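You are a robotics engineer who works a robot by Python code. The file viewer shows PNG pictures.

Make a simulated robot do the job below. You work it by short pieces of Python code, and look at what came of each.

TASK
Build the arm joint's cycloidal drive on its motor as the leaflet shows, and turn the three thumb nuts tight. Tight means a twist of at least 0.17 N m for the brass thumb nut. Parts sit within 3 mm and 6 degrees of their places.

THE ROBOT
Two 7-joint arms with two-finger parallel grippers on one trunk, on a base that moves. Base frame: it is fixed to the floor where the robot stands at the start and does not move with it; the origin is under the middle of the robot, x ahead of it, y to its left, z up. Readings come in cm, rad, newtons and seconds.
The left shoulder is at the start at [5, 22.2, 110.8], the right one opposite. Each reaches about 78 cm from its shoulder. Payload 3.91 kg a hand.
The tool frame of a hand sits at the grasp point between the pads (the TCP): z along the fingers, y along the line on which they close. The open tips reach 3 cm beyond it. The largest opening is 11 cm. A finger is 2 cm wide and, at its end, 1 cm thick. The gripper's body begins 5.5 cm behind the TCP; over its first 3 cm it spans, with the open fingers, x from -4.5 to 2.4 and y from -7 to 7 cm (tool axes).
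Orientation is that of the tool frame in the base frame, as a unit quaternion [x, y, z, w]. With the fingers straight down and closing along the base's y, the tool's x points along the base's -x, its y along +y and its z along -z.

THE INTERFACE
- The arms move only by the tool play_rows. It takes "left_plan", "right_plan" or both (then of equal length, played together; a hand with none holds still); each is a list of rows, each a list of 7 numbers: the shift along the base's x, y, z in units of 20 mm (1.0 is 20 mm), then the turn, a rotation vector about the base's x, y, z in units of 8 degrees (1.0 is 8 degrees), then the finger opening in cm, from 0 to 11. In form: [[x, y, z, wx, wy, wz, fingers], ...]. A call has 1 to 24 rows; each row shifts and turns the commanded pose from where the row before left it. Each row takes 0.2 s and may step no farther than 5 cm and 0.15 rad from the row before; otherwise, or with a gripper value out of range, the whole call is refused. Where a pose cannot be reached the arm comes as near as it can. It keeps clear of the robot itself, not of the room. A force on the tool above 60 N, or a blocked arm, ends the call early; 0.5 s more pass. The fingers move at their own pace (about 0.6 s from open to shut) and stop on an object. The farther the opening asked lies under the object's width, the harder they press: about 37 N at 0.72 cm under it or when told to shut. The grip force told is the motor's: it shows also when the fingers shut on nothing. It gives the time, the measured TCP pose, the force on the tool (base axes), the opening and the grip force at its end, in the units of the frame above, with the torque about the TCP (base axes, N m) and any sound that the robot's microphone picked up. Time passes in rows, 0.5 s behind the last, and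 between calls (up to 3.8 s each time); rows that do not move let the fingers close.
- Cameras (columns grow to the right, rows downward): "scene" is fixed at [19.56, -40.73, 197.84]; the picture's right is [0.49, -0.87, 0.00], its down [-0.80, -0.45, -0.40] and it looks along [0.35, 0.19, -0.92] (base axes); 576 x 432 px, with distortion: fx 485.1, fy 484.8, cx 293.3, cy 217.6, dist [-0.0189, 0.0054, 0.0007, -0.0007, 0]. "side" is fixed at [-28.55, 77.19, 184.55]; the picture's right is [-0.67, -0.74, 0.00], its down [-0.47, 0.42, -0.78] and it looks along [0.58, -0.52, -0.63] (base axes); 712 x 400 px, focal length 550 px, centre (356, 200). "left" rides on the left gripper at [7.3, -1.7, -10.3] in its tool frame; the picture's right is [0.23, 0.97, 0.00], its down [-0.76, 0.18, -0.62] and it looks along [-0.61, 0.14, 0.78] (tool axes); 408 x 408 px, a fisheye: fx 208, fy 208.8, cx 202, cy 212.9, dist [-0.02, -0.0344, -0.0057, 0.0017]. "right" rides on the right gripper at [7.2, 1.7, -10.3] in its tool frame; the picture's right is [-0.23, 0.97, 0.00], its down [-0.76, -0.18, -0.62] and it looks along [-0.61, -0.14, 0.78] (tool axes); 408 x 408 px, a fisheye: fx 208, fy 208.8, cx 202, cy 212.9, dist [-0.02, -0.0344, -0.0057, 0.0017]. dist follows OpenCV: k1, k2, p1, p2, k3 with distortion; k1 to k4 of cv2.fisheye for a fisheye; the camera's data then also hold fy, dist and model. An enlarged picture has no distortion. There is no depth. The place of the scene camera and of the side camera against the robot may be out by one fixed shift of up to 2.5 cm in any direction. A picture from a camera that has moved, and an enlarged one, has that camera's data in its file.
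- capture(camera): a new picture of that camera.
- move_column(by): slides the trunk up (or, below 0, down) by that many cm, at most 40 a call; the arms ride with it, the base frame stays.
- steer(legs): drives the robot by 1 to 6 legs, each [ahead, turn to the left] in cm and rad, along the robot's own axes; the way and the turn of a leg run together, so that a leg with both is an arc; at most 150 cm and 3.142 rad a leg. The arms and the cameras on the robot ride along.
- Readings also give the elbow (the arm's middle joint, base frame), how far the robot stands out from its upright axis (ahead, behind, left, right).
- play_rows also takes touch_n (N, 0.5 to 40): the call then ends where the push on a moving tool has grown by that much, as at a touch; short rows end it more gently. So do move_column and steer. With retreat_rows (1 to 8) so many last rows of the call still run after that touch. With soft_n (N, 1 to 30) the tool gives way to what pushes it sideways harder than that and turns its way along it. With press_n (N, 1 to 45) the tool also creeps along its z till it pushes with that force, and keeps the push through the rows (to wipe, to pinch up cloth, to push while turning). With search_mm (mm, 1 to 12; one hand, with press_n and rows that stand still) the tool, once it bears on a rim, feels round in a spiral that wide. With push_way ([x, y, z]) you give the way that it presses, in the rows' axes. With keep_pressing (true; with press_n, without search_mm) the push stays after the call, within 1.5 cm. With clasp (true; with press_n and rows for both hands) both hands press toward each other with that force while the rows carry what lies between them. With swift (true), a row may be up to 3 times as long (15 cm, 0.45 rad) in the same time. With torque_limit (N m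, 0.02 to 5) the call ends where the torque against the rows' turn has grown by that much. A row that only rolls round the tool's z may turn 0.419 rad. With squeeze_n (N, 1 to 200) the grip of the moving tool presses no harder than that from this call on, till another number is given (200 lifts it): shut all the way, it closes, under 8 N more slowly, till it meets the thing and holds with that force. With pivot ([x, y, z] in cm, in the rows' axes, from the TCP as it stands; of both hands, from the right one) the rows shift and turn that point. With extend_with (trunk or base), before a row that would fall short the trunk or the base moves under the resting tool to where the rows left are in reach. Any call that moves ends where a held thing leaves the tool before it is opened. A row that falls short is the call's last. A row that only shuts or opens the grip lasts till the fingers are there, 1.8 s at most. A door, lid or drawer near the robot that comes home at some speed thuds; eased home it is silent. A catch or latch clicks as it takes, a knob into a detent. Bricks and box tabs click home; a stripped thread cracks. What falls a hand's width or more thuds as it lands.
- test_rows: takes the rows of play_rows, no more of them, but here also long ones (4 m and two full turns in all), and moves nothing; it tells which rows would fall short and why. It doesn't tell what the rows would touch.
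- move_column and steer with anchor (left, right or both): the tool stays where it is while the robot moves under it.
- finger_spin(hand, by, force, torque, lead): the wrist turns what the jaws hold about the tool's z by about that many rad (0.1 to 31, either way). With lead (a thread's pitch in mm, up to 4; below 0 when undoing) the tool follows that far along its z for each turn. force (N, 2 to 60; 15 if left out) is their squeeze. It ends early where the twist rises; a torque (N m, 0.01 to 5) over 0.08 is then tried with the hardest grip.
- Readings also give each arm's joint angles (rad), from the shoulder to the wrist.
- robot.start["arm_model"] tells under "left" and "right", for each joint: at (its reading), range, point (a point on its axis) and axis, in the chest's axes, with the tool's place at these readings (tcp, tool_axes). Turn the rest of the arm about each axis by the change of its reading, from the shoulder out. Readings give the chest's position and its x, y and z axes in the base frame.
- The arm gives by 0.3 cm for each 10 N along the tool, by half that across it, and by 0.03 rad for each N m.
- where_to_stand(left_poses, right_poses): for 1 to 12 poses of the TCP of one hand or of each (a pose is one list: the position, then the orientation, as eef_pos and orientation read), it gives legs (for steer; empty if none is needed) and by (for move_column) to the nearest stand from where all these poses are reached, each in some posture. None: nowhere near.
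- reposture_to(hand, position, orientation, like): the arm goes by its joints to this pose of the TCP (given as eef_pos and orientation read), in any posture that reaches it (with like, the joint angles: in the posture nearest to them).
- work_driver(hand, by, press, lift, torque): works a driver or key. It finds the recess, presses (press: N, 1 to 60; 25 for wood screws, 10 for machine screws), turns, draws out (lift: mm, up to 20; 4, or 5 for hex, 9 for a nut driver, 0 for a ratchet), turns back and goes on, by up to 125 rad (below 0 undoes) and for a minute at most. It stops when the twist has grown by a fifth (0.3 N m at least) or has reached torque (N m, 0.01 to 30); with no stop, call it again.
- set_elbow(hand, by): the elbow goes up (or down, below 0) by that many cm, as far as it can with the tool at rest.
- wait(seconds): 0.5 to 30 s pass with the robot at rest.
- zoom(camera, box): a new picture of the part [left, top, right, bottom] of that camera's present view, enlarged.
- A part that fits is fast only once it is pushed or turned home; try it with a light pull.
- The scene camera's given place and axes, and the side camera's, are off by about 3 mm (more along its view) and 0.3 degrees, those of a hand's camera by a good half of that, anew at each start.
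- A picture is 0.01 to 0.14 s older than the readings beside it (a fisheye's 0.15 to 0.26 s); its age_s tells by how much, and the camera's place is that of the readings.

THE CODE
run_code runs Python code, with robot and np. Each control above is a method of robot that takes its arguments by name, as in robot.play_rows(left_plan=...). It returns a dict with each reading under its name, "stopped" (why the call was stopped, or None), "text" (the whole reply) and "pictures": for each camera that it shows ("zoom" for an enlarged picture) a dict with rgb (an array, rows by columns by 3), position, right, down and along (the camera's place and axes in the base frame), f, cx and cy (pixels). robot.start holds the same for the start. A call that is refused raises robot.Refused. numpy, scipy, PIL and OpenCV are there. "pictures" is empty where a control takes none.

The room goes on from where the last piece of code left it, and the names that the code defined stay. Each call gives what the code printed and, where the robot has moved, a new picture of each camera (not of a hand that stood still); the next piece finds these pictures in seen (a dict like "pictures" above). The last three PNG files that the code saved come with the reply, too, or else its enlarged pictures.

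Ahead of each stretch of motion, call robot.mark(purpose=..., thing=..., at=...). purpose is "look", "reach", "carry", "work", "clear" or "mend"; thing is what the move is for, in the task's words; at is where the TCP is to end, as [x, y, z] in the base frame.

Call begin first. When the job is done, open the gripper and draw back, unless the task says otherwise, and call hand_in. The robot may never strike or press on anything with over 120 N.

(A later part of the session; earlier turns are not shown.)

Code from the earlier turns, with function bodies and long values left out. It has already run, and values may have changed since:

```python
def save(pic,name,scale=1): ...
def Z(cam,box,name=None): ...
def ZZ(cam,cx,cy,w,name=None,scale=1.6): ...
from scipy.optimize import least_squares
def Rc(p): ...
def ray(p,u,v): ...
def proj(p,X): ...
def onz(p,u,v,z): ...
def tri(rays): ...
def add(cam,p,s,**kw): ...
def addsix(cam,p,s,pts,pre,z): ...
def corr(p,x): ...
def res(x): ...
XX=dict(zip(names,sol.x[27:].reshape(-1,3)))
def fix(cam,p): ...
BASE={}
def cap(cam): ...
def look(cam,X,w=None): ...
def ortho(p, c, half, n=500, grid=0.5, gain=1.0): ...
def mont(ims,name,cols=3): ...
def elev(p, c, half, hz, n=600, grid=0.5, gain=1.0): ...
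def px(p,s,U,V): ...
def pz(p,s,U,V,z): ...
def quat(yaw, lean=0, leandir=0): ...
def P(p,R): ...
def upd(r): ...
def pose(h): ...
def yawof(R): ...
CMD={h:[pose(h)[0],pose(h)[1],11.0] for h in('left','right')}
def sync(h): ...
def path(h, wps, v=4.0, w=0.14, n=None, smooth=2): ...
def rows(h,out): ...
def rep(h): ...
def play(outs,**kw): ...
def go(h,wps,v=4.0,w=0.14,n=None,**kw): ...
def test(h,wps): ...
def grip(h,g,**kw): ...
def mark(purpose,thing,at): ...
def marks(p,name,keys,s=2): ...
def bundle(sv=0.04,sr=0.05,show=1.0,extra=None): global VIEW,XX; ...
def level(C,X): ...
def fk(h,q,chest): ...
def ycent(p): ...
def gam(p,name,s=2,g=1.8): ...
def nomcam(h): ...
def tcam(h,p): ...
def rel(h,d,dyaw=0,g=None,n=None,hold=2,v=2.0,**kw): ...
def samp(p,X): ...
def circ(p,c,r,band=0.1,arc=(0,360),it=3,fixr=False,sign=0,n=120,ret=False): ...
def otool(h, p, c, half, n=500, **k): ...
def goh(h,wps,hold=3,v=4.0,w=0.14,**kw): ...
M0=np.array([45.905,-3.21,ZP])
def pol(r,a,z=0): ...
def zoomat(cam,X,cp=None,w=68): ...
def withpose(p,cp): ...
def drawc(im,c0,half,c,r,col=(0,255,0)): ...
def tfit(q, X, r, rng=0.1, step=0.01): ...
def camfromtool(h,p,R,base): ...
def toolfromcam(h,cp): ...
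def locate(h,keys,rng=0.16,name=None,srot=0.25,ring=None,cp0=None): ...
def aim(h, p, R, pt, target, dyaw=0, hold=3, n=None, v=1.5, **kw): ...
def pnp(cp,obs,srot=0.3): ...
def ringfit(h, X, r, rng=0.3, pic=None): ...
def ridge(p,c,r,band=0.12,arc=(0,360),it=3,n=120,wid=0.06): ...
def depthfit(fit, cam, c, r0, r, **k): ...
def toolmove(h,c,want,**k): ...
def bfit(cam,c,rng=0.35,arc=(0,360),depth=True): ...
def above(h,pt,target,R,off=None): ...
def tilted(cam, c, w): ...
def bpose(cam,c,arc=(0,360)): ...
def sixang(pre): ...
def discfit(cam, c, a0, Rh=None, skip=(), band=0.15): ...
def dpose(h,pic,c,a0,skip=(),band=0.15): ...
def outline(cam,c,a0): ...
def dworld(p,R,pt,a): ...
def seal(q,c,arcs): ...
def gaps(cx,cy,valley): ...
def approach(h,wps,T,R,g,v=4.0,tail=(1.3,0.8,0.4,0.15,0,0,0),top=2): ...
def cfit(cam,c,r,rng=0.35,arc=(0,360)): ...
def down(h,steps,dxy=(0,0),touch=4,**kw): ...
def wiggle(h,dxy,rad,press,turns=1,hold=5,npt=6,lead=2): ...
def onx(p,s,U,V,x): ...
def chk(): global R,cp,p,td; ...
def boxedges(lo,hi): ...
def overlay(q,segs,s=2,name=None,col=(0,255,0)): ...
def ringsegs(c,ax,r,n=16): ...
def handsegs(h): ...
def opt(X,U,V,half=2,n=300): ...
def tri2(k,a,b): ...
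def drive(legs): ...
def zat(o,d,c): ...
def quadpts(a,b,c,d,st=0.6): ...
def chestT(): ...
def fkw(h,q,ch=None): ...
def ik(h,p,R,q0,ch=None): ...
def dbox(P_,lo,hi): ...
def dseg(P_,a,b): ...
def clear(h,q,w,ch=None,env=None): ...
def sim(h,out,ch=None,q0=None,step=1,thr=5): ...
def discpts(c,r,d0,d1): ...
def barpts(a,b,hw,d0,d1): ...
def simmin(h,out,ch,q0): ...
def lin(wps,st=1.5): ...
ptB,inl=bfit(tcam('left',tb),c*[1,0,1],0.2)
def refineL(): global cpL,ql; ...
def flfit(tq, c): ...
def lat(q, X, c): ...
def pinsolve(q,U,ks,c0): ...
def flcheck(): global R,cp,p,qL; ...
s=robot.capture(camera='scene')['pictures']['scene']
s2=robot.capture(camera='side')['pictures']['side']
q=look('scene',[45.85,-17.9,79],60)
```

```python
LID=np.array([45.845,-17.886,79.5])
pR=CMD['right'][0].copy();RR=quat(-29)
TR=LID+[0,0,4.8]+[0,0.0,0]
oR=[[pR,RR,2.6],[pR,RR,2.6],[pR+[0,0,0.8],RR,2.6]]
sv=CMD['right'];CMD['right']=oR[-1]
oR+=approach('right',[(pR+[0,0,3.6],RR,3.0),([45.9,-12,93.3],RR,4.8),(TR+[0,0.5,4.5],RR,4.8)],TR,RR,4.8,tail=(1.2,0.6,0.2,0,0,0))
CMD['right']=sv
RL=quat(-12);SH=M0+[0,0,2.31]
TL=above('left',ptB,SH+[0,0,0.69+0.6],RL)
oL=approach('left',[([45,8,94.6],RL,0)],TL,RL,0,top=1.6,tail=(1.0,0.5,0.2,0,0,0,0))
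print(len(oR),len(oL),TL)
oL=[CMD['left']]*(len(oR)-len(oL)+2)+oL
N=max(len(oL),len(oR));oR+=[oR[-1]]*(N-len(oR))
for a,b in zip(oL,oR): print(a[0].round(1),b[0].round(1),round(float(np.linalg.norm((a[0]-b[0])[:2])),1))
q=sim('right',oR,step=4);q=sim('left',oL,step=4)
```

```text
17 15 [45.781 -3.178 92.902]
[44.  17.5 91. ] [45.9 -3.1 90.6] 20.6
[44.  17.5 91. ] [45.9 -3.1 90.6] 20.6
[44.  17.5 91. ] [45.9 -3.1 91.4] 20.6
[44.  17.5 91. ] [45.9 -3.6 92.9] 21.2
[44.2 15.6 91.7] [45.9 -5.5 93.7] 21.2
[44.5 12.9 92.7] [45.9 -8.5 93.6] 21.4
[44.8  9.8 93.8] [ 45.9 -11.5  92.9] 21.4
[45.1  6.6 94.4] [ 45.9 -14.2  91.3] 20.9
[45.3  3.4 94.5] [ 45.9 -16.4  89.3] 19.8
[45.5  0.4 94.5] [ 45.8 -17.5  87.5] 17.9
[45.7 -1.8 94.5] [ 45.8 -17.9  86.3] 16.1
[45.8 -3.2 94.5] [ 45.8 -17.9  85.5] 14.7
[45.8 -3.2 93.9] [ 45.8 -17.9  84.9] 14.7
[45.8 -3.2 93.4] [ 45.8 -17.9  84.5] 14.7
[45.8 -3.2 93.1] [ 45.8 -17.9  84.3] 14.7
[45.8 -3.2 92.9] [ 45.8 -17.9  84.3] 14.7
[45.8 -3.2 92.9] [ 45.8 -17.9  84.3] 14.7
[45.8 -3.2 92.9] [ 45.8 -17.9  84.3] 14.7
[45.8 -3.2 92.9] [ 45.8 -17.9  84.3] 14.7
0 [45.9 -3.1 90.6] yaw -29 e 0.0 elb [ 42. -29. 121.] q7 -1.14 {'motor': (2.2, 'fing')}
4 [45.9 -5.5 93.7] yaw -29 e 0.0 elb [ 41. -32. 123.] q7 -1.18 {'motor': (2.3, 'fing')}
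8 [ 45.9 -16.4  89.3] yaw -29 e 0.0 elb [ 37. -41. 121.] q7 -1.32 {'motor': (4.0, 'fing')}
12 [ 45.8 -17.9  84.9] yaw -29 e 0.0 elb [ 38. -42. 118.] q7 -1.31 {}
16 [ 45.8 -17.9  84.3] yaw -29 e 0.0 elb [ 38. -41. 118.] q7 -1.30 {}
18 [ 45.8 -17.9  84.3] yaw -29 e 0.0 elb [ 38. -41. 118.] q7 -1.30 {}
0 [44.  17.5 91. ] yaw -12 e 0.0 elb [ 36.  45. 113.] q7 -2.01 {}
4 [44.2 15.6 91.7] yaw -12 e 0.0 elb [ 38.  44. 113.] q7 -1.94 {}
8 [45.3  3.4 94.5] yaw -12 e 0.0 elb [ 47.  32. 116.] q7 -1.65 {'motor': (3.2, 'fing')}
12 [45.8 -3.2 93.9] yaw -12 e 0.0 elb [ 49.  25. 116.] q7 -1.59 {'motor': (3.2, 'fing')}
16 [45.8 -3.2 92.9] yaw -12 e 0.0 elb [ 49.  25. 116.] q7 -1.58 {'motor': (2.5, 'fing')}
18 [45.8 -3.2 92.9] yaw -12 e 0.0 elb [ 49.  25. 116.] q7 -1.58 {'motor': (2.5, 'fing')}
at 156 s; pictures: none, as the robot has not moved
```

```python
mark('clear','output flange',pR)
play({'right':oR[:1]})
mark('carry','bearing (and right hand on to the lid)',TL)
r=play({'left':oL[2:],'right':oR[2:]})
cp,p,R=locate('left',['p2','p3','p4','p5','B','C'],rng=0.25,name='b.png')
print('bearing bottom',p+R.apply(ptB+[0,0,0.69])-M0)
ZZ('left',200,180,90,'a.png',2)
q=look('right',LID,170);save(q,'c.png',2)
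```

```text
right t=156.2 pos [45.99 -3.1  90.7 ] err [ 0.105 -0.04   0.08 ] yaw -29.1 rerr [-0.22  0.06 -0.07] F [0.6, -0.1, -0.3] M [-0.01, 0.04, 0.02] w 2.62 0.0 
   q [1.937, 0.08, -1.967, 1.859, -1.293, 1.14, -1.134] elb [42.18, -29.16, 121.25] chest [12.48, -2.0, 111.24]
stopped: None ["right joints allow a turn about the tool's z of: [4.538, -1.92]", 'stops so far: 1']
left t=159.7 pos [46.   -3.14 93.23] err [0.219 0.038 0.328] yaw -11.8 rerr [ 0.18 -0.48  0.18] F [0.4, 0.2, 0.0] M [-0.03, 0.05, 0.01] w 2.3 21.4 
   q [1.724, 0.41, -1.7, 2.056, -1.485, 1.449, -1.574] elb [49.55, 25.46, 115.64] chest [12.6, -1.99, 111.48]
right t=159.7 pos [ 45.82 -17.99  84.34] err [-0.025 -0.104  0.04 ] yaw -29.1 rerr [-0.08  0.14 -0.07] F [0.1, 0.4, 0.4] M [-0.01, -0.02, 0.02] w 4.73 0.0 
   q [1.855, 0.517, -2.19, 2.075, -1.567, 1.044, -1.299] elb [37.8, -41.28, 117.96] chest [12.6, -1.99, 111.48]
stopped: None ["left joints allow a turn about the tool's z of: [1.396, -5.236]", "right joints allow a turn about the tool's z of: [4.363, -1.571]", 'stops so far: 1']
  dropped 1
  dropped 1
locate rms 0.26 max 0.42 tool [45.945 -3.203 92.953] cmd-true [-0.164  0.024 -0.051] rot err [ 0.016 -0.419  0.22 ]
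bearing bottom [ 0.188 -0.023  2.962]
at 160 s; pictures: scene, right, left, side, b.png, a.png, c.png
```

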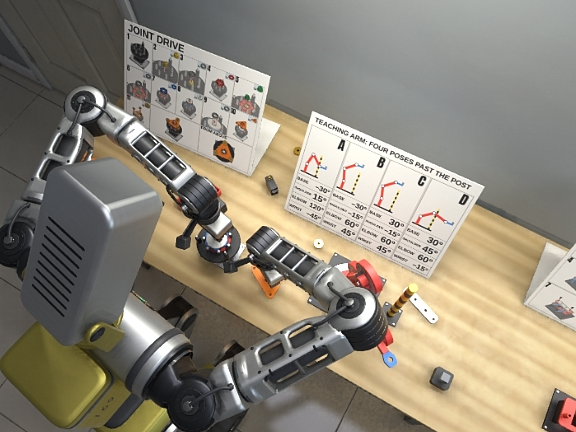

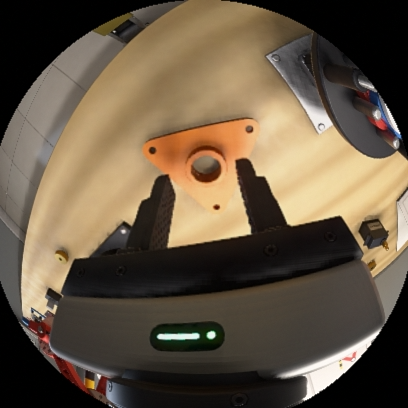

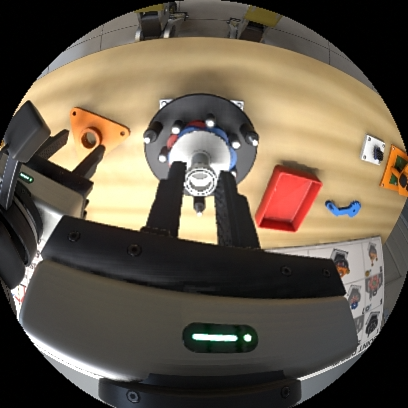

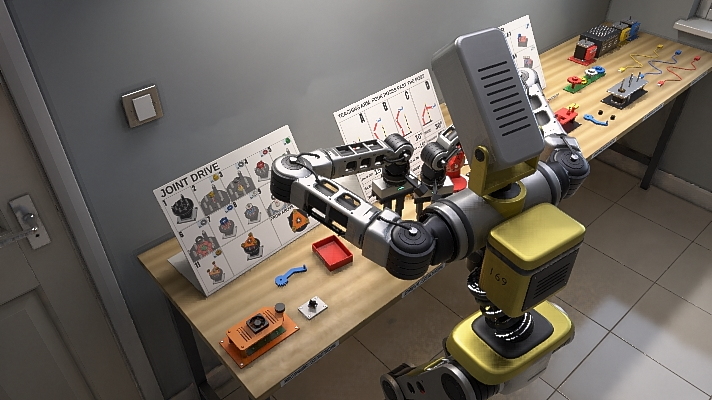

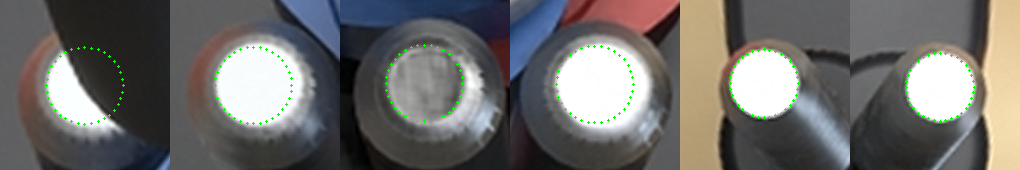

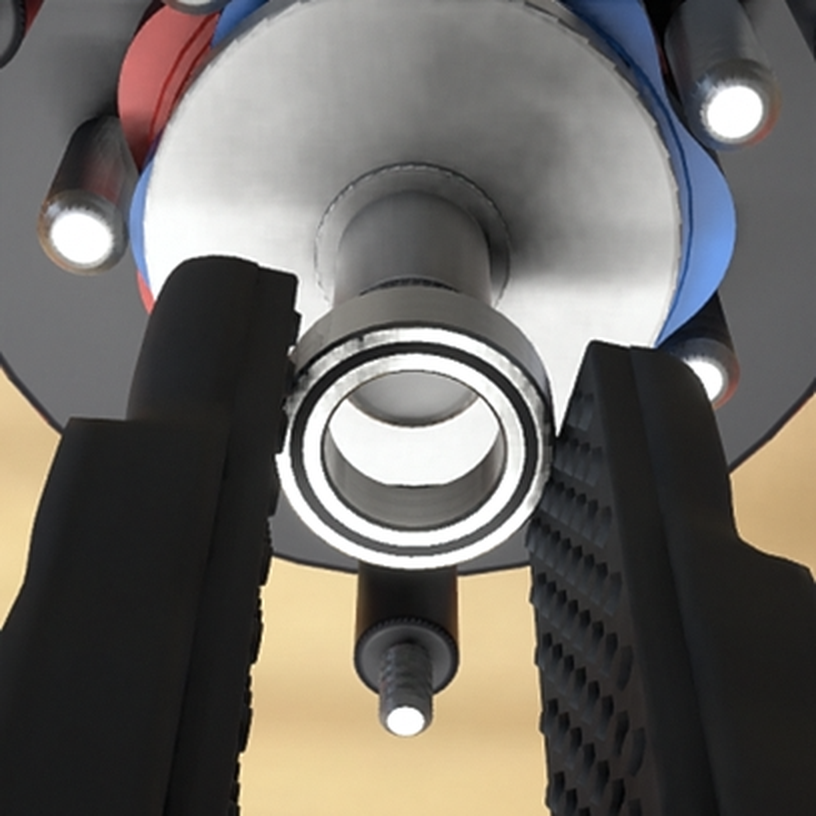

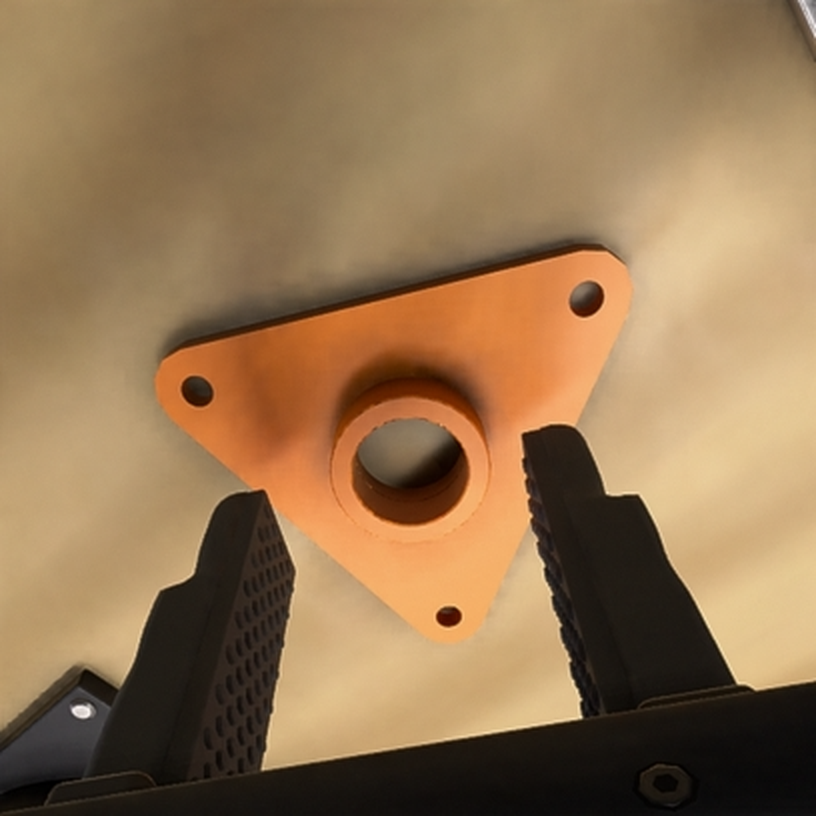

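```python
cp,p,R=locate('left',['A','p3','p4','p5','p6','B','C'],rng=0.1,name='b.png',cp0=cp)
q=withpose(ZZ('left',200,160,90),cp)
c1=circ(q,M0+[0,0,0.28],2.58,0.15,arc=(100,260));print('disc',c1[0]-M0,c1[1:])
c2=circ(q,M0+[0,0,0.38],0.95,0.15,arc=(80,280));print('collar',c2[0]-M0,c2[1:])
q2=withpose(ZZ('left',200,180,68),cp)
cb=bfit(q2,p+R.apply(ptB),0.1);print('bearing',cb[0]-M0,cb[1],'tool',R.inv().apply(cb[0]-p))
mont([ortho(q,M0+[0,0,0.28],3,700),ortho(q2,M0+[0,0,2.31],1.5,700,grid=0.25)],'a.png')
```

```text
dropped 3
  dropped 3
locate rms 0.34 max 0.59 tool [45.961 -3.196 92.941] cmd-true [-0.179  0.017 -0.039] rot err [-0.055 -0.247  0.167]
disc [-0.031 -0.066  0.28 ] (2.6156, 1.0)
collar [-0.068 -0.071  0.38 ] (0.9516, 0.74)
bearing [ 0.186 -0.02   3.649] 1.0 tool [-0.123 -0.006  2.533]
at 160 s; pictures: b.png, a.png
```

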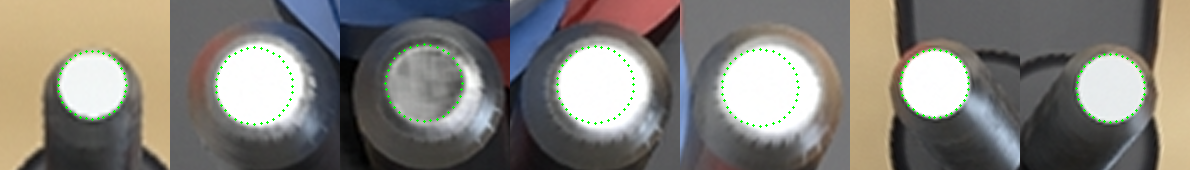

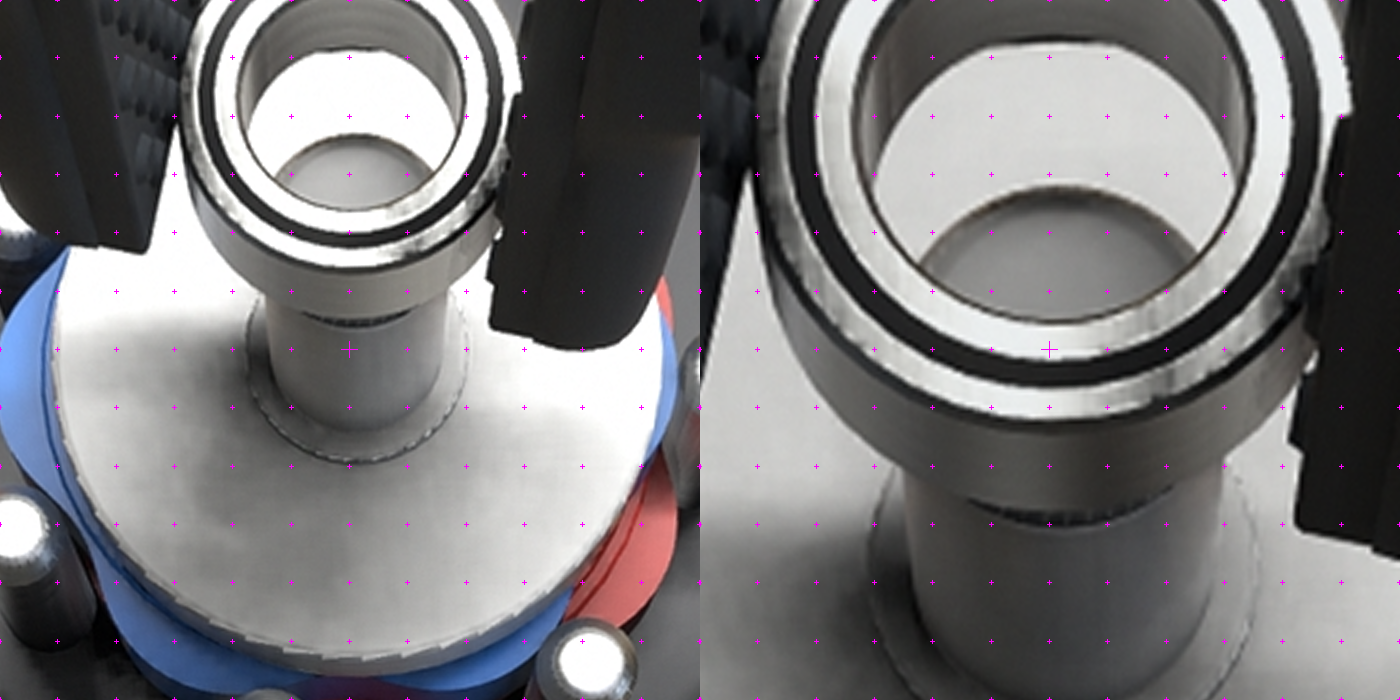

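```python
def dark(cam,c,r,rng=0.5):
    c=np.array(c,float);a=np.linspace(0,2*np.pi,32,endpoint=False);e=np.c_[np.cos(a),np.sin(a),0*a]
    g=np.arange(-rng,rng+1e-9,0.03);D=np.array([[i,j,0] for i in g for j in g])
    I=[samp(cam,c+D[:,None,:]+e[None]*(r+d)) for d in(-0.06,0.06)]
    s=np.sqrt(np.linalg.norm(I[1]-I[0],axis=2)).mean(1);c=c+D[s.argmax()]
    return circ(cam,c,r,0.08)
def lidfit(h,x0,name='a.png',hs=(0,1,2)):
    # x0: tool-frame guess: centre of plate top (3), angle of first hole (deg)
    cap(h);base=tcam(h,BASE[h]);c=np.array(x0[:3]);ims=[];obs=[]
    for k in hs:
        X=c+pol(4.7,x0[3]+120*k);u,v=proj(base,X)[0];q=tcam(h,ZZ(h,u,v,68));cc,rr,inl=dark(q,X,0.33);print(k,cc,rr,inl)
        obs.append((k,q,cc));ims.append(drawc(ortho(q,cc,0.8,300,grid=0),cc,0.8,cc,rr))
    X=c-[0,0,1.0];u,v=proj(base,X)[0];q=tcam(h,ZZ(h,u,v,80))
    def f(x):
        out=[]
        for k,q_,cc in obs: out+=list(proj(q_,x[:3]+pol(4.7,x[3]+120*k))[0]-proj(q_,cc)[0])
        return out
    s=least_squares(f,x0);print('lid',s.x,'res',np.round(s.fun,1))
    b=circ(q,s.x[:3]-[0,0,1.0],1.225,0.15);b2=circ(q,s.x[:3]-[0,0,1.0],1.675,0.12);print('bore',b,'boss',b2)
    ims.append(drawc(ortho(q,b[0],2,300,grid=0),b[0],2,b[0],b[1]));mont(ims,name,4)
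    return s.x,obs,q
xl,obs,qb=lidfit('right',[0,0,5.75,60.])
```

```text
0 [2.179 4.223 5.75 ] 0.3393 1.0
1 [-4.862  0.168  5.75 ] 0.3368 1.0
2 [ 2.17  -3.898  5.75 ] 0.3377 1.0
lid [-0.187  0.161  5.786 59.942] res [ 0.   0.1  0.  -0.1 -0.1  0. ]
bore (array([-0.243,  0.144,  4.786]), 1.2661, 0.89) boss (array([-0.229,  0.142,  4.786]), 1.6652, 0.96)
at 160 s; pictures: a.png
```

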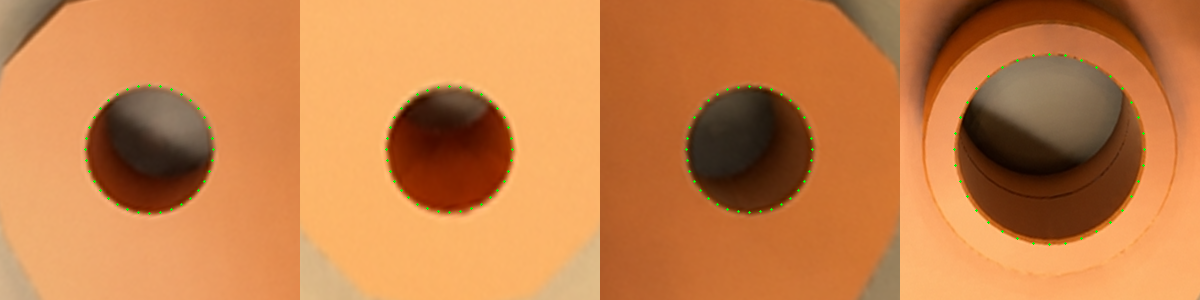

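```python
dL=np.array([-0.25,-0.04,-0.45])
dR=CMD['right'][1].apply(xl[:3]-np.array([-0.03,0,3.27]))
oL=path('left',[(CMD['left'][0]+dL,None,None)],n=3);oR=path('right',[(CMD['right'][0]+dR,None,4.3)],n=4)
mark('carry','bearing',oL[-1][0])
r=play({'left':oL+[oL[-1]]*4,'right':oR+[oR[-1]]*3})
def bcheck():
    global cp,p,R
    cp,p,R=locate('left',['A','p3','p4','p5','B','C'],rng=0.15,name='b.png')
    q=withpose(ZZ('left',200,160,90),cp)
    c1=circ(q,M0+[0,0,0.28],2.6,0.12,arc=(110,250),fixr=True);print('disc',c1[0]-M0,c1[1:])
    q2=withpose(ZZ('left',200,180,68),cp)
    cb=bfit(q2,p+R.apply(ptB),0.1);print('bearing',cb[0]-M0,cb[1],'tool',R.inv().apply(cb[0]-p))
    mont([ortho(q,M0+[0,0,0.28],3,700),ortho(q2,M0+[0,0,2.31],1.5,700,grid=0.25)],'a.png')
bcheck()
xl,obs,qb=lidfit('right',[0,0,3.27,60.],'c.png')
```

```text
left t=161.2 pos [45.62 -3.11 92.45] err [ 0.089  0.108 -0.002] yaw -11.8 rerr [ 0.18 -0.48  0.18] F [-0.5, 0.0, -0.2] M [0.01, 0.0, 0.03] w 2.3 22.3 
   q [1.714, 0.405, -1.709, 2.061, -1.501, 1.44, -1.562] elb [49.36, 25.08, 115.08] chest [12.6, -1.99, 111.48]
right t=161.2 pos [ 45.94 -17.82  81.75] err [-0.121  0.001 -0.034] yaw -29.0 rerr [-0.05  0.25  0.04] F [0.5, 0.0, 0.2] M [-0.02, -0.04, -0.03] w 4.38 0.1 
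   q [1.791, 0.492, -2.215, 2.037, -1.63, 1.007, -1.281] elb [38.94, -41.1, 116.02] chest [12.6, -1.99, 111.48]
stopped: None ["left joints allow a turn about the tool's z of: [1.396, -4.538]", "right joints allow a turn about the tool's z of: [4.189, -1.571]", 'stops so far: 1']
  dropped 1
  dropped 1
locate rms 0.44 max 0.68 tool [45.735 -3.256 92.317] cmd-true [-0.203  0.037  0.135] rot err [-0.185 -0.458  0.345]
disc [ 0.006 -0.088  0.28 ] (2.6, 1.0)
bearing [-0.038 -0.085  3.038] 1.0 tool [-0.116 -0.008  2.52 ]
0 [2.21  4.064 3.27 ] 0.3434 1.0
1 [-4.911 -0.027  3.27 ] 0.3413 1.0
2 [ 2.209 -4.134  3.27 ] 0.3411 1.0
lid [-0.103 -0.02   3.159 59.962] res [ 0.4 -0.  -0.3 -0.4 -0.1  0.4]
bore (array([-0.166, -0.047,  2.159]), 1.266, 0.93) boss (array([-0.16 , -0.052,  2.159]), 1.6752, 0.87)
at 161 s; pictures: scene, right, left, side, b.png, a.png, c.png
```

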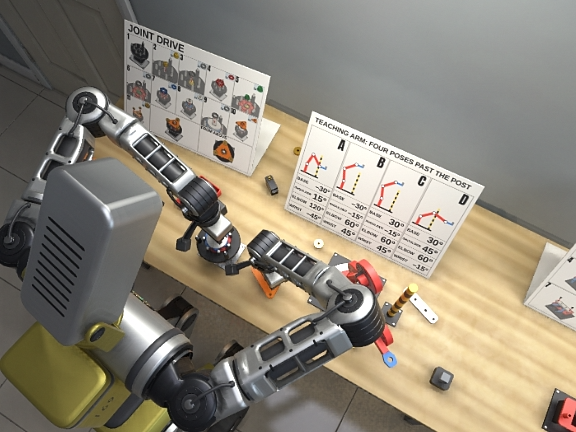

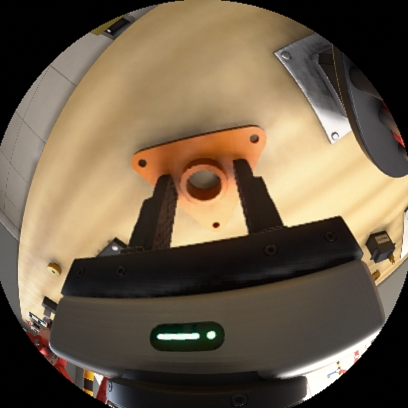

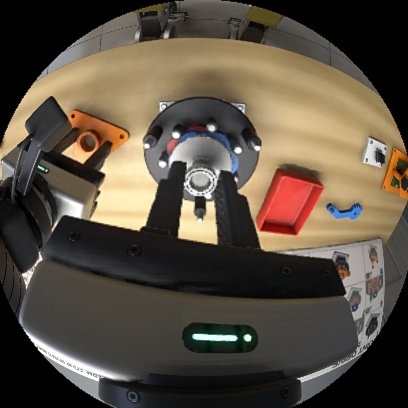

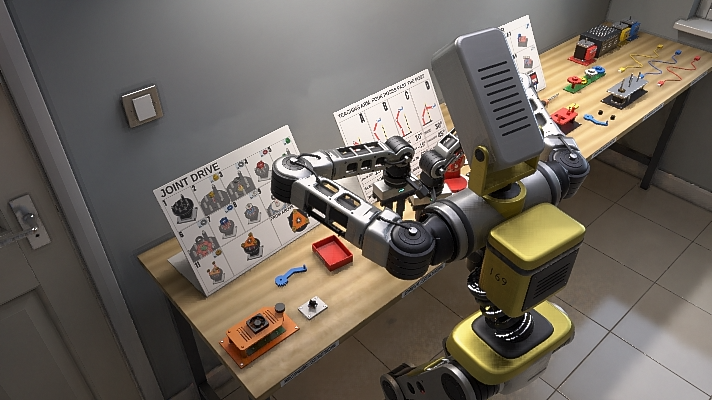

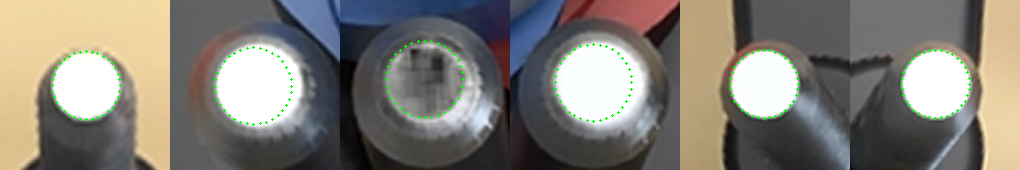

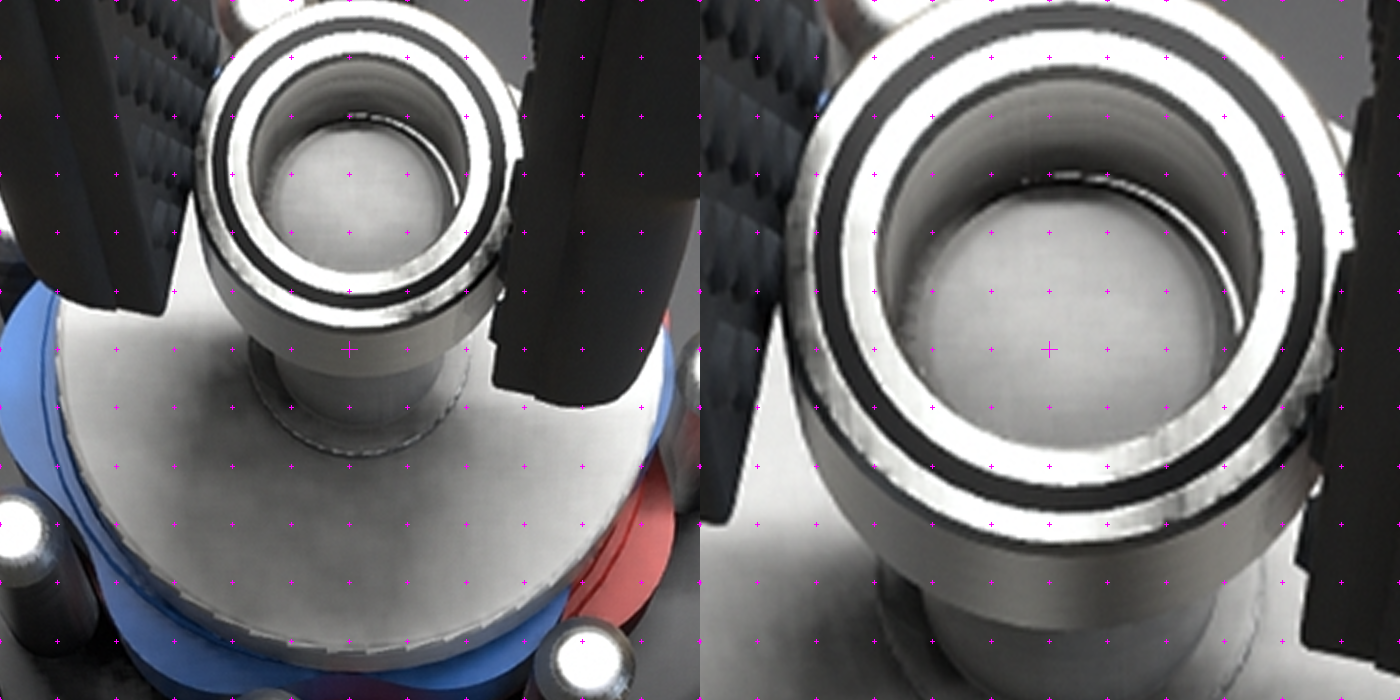

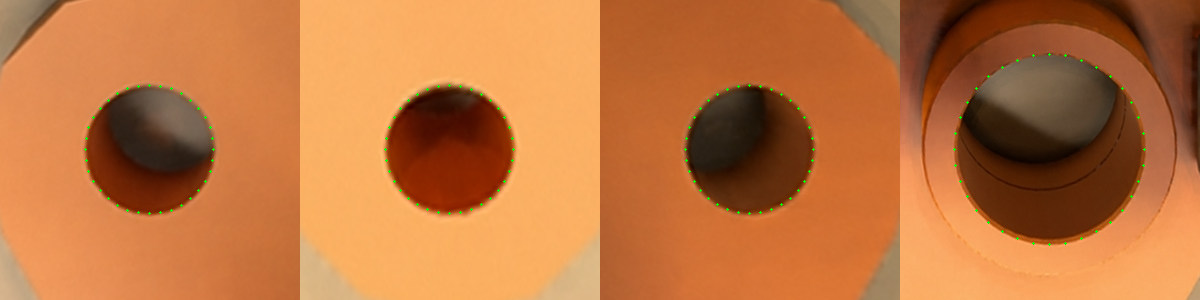

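```python
p0,R0,g=CMD['left'];z=0;oL=[]
for s in [0.1,0.1,0.12,0.18,0.3,0.4,0.4,0.25,0.12,0.08,0.05,0,0]:
    z+=s;oL.append([p0+[0,0.03,-z],R0,g])
oR=[[CMD['right'][0].copy(),CMD['right'][1],0]]*len(oL);svR=list(oR[0])
mark('carry','bearing',oL[-1][0])
r=play({'left':oL,'right':oR},touch_n=4)
CMD['left'][0][:2]=oL[-1][0][:2];CMD['left'][1]=R0;CMD['right']=svR
bcheck()
```

```text
left t=164.0 pos [45.65 -3.2  90.55] err [ 0.119 -0.012  0.198] yaw -11.8 rerr [ 0.18 -0.48  0.18] F [0.4, 0.4, 0.6] M [0.0, 0.01, -0.02] w 2.3 21.9 
   q [1.679, 0.4, -1.742, 2.065, -1.55, 1.415, -1.552] elb [49.69, 25.0, 114.35] chest [12.6, -1.98, 111.47]
right t=164.0 pos [ 45.93 -17.82  81.74] err [-0.131  0.001 -0.044] yaw -29.0 rerr [-0.05  0.25  0.04] F [0.1, 0.9, -1.1] M [0.04, 0.02, -0.01] w 3.31 21.1 
   q [1.791, 0.492, -2.215, 2.037, -1.63, 1.007, -1.281] elb [38.94, -41.1, 116.02] chest [12.6, -1.98, 111.47]
stopped: stopped in row 11 (left hand): the force on the tool changed by as much as was asked; the commanded pose now lies on the row's line, as far along as the tool got ["left joints allow a turn about the tool's z of: [1.396, -4.538]", "right joints allow a turn about the tool's z of: [4.363, -1.571]", 'stops so far: 1', "stopped in row 11 (left hand): the force on the tool changed by as much as was asked; the commanded pose now lies on the row's line, as far along as the tool got"]
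  dropped 1
  dropped 1
locate rms 0.47 max 0.73 tool [45.589 -3.218 90.464] cmd-true [-0.057  0.03   0.086] rot err [-0.254 -0.371  0.263]
disc [-0.121 -0.043  0.28 ] (2.6, 0.97)
bearing [-0.193 -0.05   1.194] 0.72 tool [-0.111 -0.008  2.511]
at 164 s; pictures: scene, right, left, side, b.png, a.png
```

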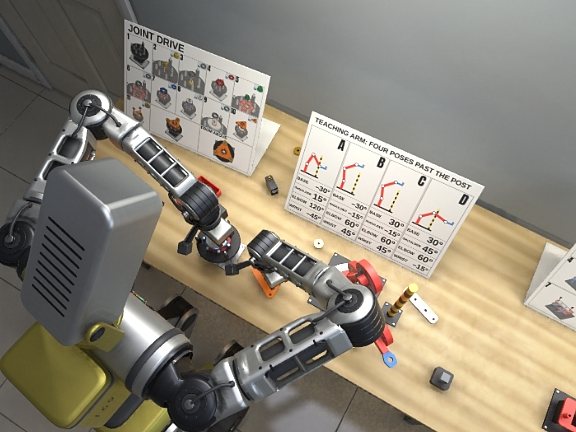

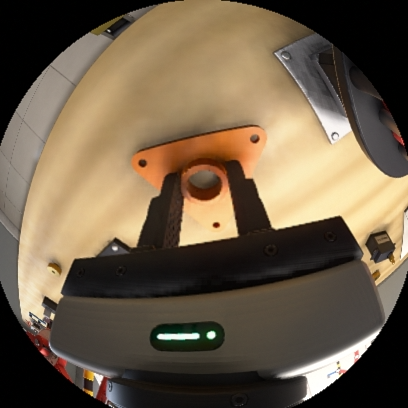

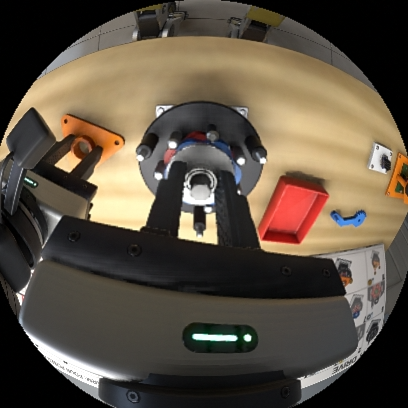

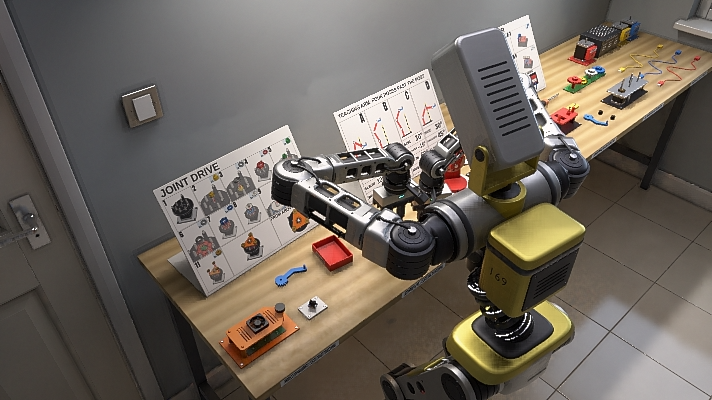

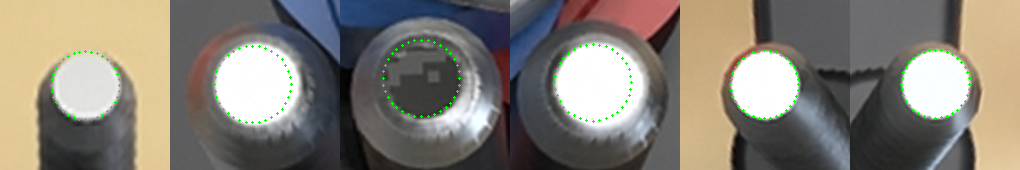

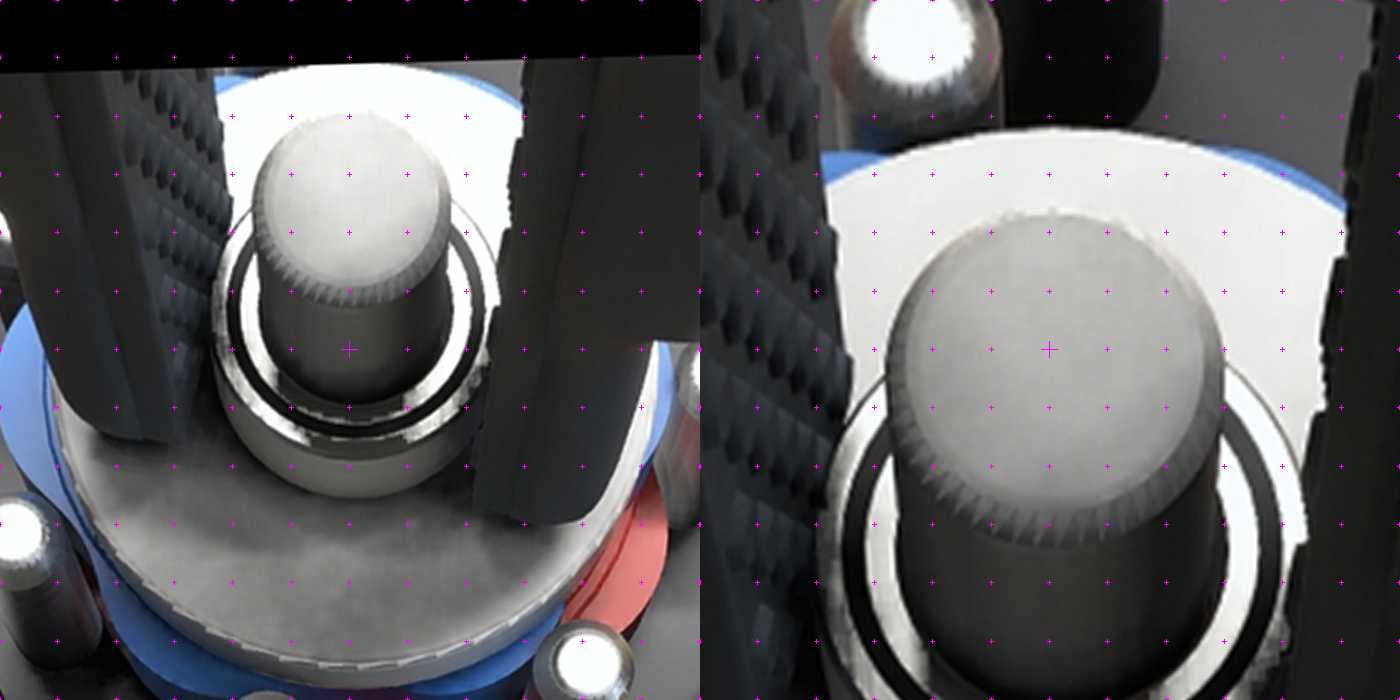

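```python
mark('carry','bearing',CMD['left'][0]+[0.13,0.03,-0.04])
r=rel('left',[0.13,0.03,-0.04],n=2,hold=1)
bcheck()
xl,obs,qb=lidfit('right',[-0.1,0,3.16,60.],'c.png')
```

```text
left t=164.7 pos [45.59 -3.28 90.76] err [-0.071 -0.122  0.25 ] yaw -11.8 rerr [ 0.17 -0.59  0.18] F [0.7, 0.2, 2.7] M [0.02, -0.06, -0.01] w 2.3 22.0 
   q [1.679, 0.4, -1.742, 2.063, -1.552, 1.415, -1.552] elb [49.69, 25.0, 114.35] chest [12.59, -1.98, 111.48]
stopped: None ["left joints allow a turn about the tool's z of: [1.396, -4.538]", 'stops so far: 1']
  dropped 1
  dropped 1
locate rms 0.29 max 0.49 tool [45.644 -3.266 90.464] cmd-true [0.018 0.107 0.046] rot err [-0.051 -0.481  0.324]
disc [-0.062 -0.078  0.28 ] (2.6, 0.97)
bearing [-0.137 -0.088  1.199] 0.72 tool [-0.108 -0.009  2.505]
0 [2.246 4.068 3.16 ] 0.3409 1.0
1 [-4.819  0.003  3.16 ] 0.3379 1.0
2 [ 2.247 -4.075  3.16 ] 0.3382 1.0
lid [-0.1   -0.     3.146 59.974] res [ 0.3 -0.1 -0.3 -0.3 -0.   0.3]
bore (array([-0.177, -0.018,  2.146]), 1.2688, 0.9) boss (array([-0.171, -0.022,  2.146]), 1.6804, 0.88)
at 165 s; pictures: scene, side, b.png, a.png, c.png
```

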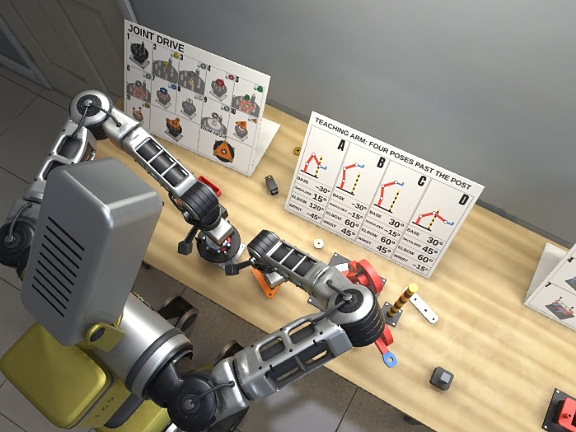

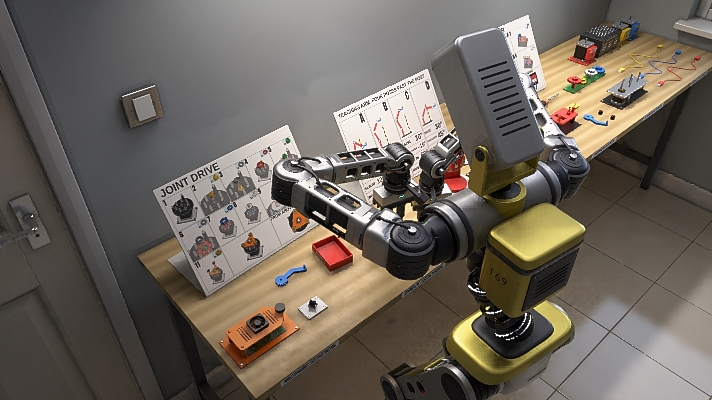

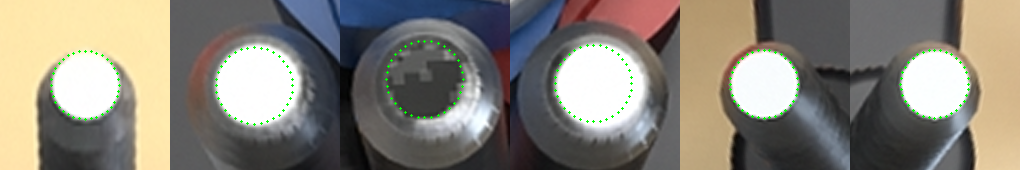

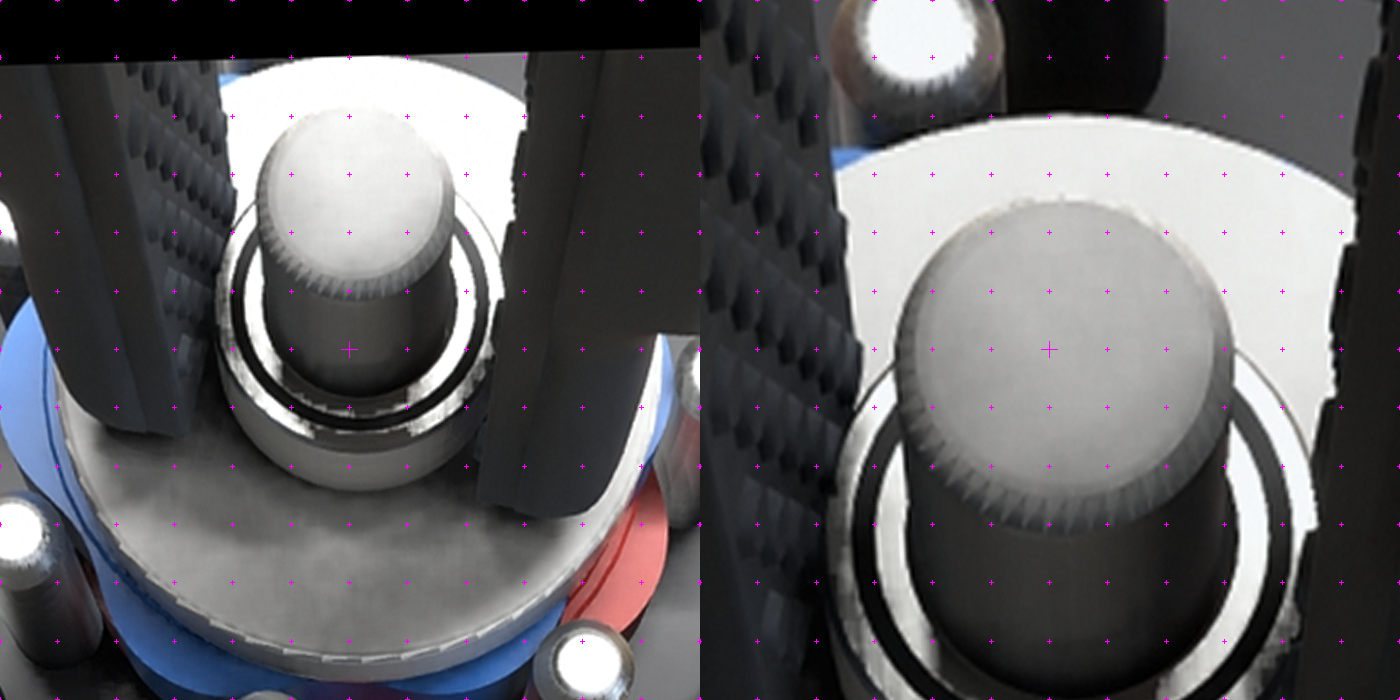

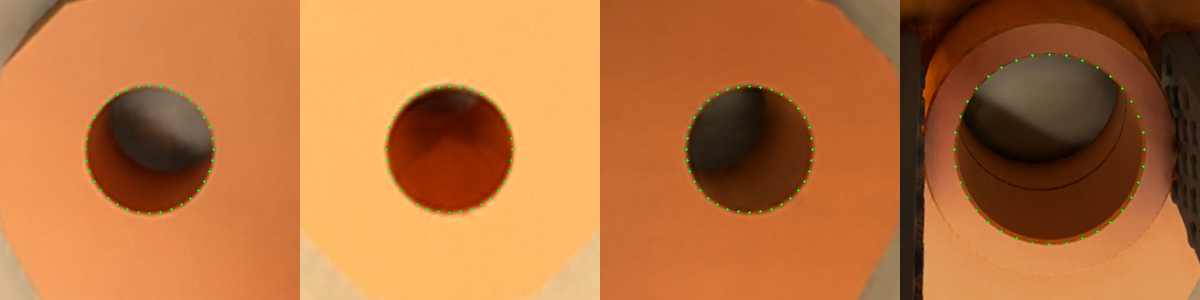

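```python
mark('carry','bearing',CMD['left'][0]+[0.09,0.09,0.02])
r=rel('left',[0.09,0.09,0.02],n=1,hold=2)
bcheck()
q=look('scene',M0,60);save(q,'c.png',1.5)
```

```text
left t=165.4 pos [45.66 -2.97 90.7 ] err [-0.091  0.098  0.17 ] yaw -11.8 rerr [ 0.05 -0.58  0.18] F [-0.8, -1.2, 2.8] M [0.0, -0.02, 0.0] w 2.3 22.0 
   q [1.679, 0.407, -1.742, 2.063, -1.552, 1.414, -1.559] elb [50.09, 25.02, 114.05] chest [12.58, -1.99, 111.48]
stopped: None ["left joints allow a turn about the tool's z of: [1.396, -4.538]", 'stops so far: 1']
  dropped 2
  dropped 2
locate rms 0.19 max 0.28 tool [45.734 -3.115 90.462] cmd-true [0.018 0.047 0.068] rot err [-0.125 -0.475  0.359]
disc [-0.002  0.029  0.28 ] (2.6, 0.99)
bearing [-0.048  0.058  1.199] 0.71 tool [-0.107 -0.01   2.504]
at 165 s; pictures: scene, side, b.png, a.png, c.png
```

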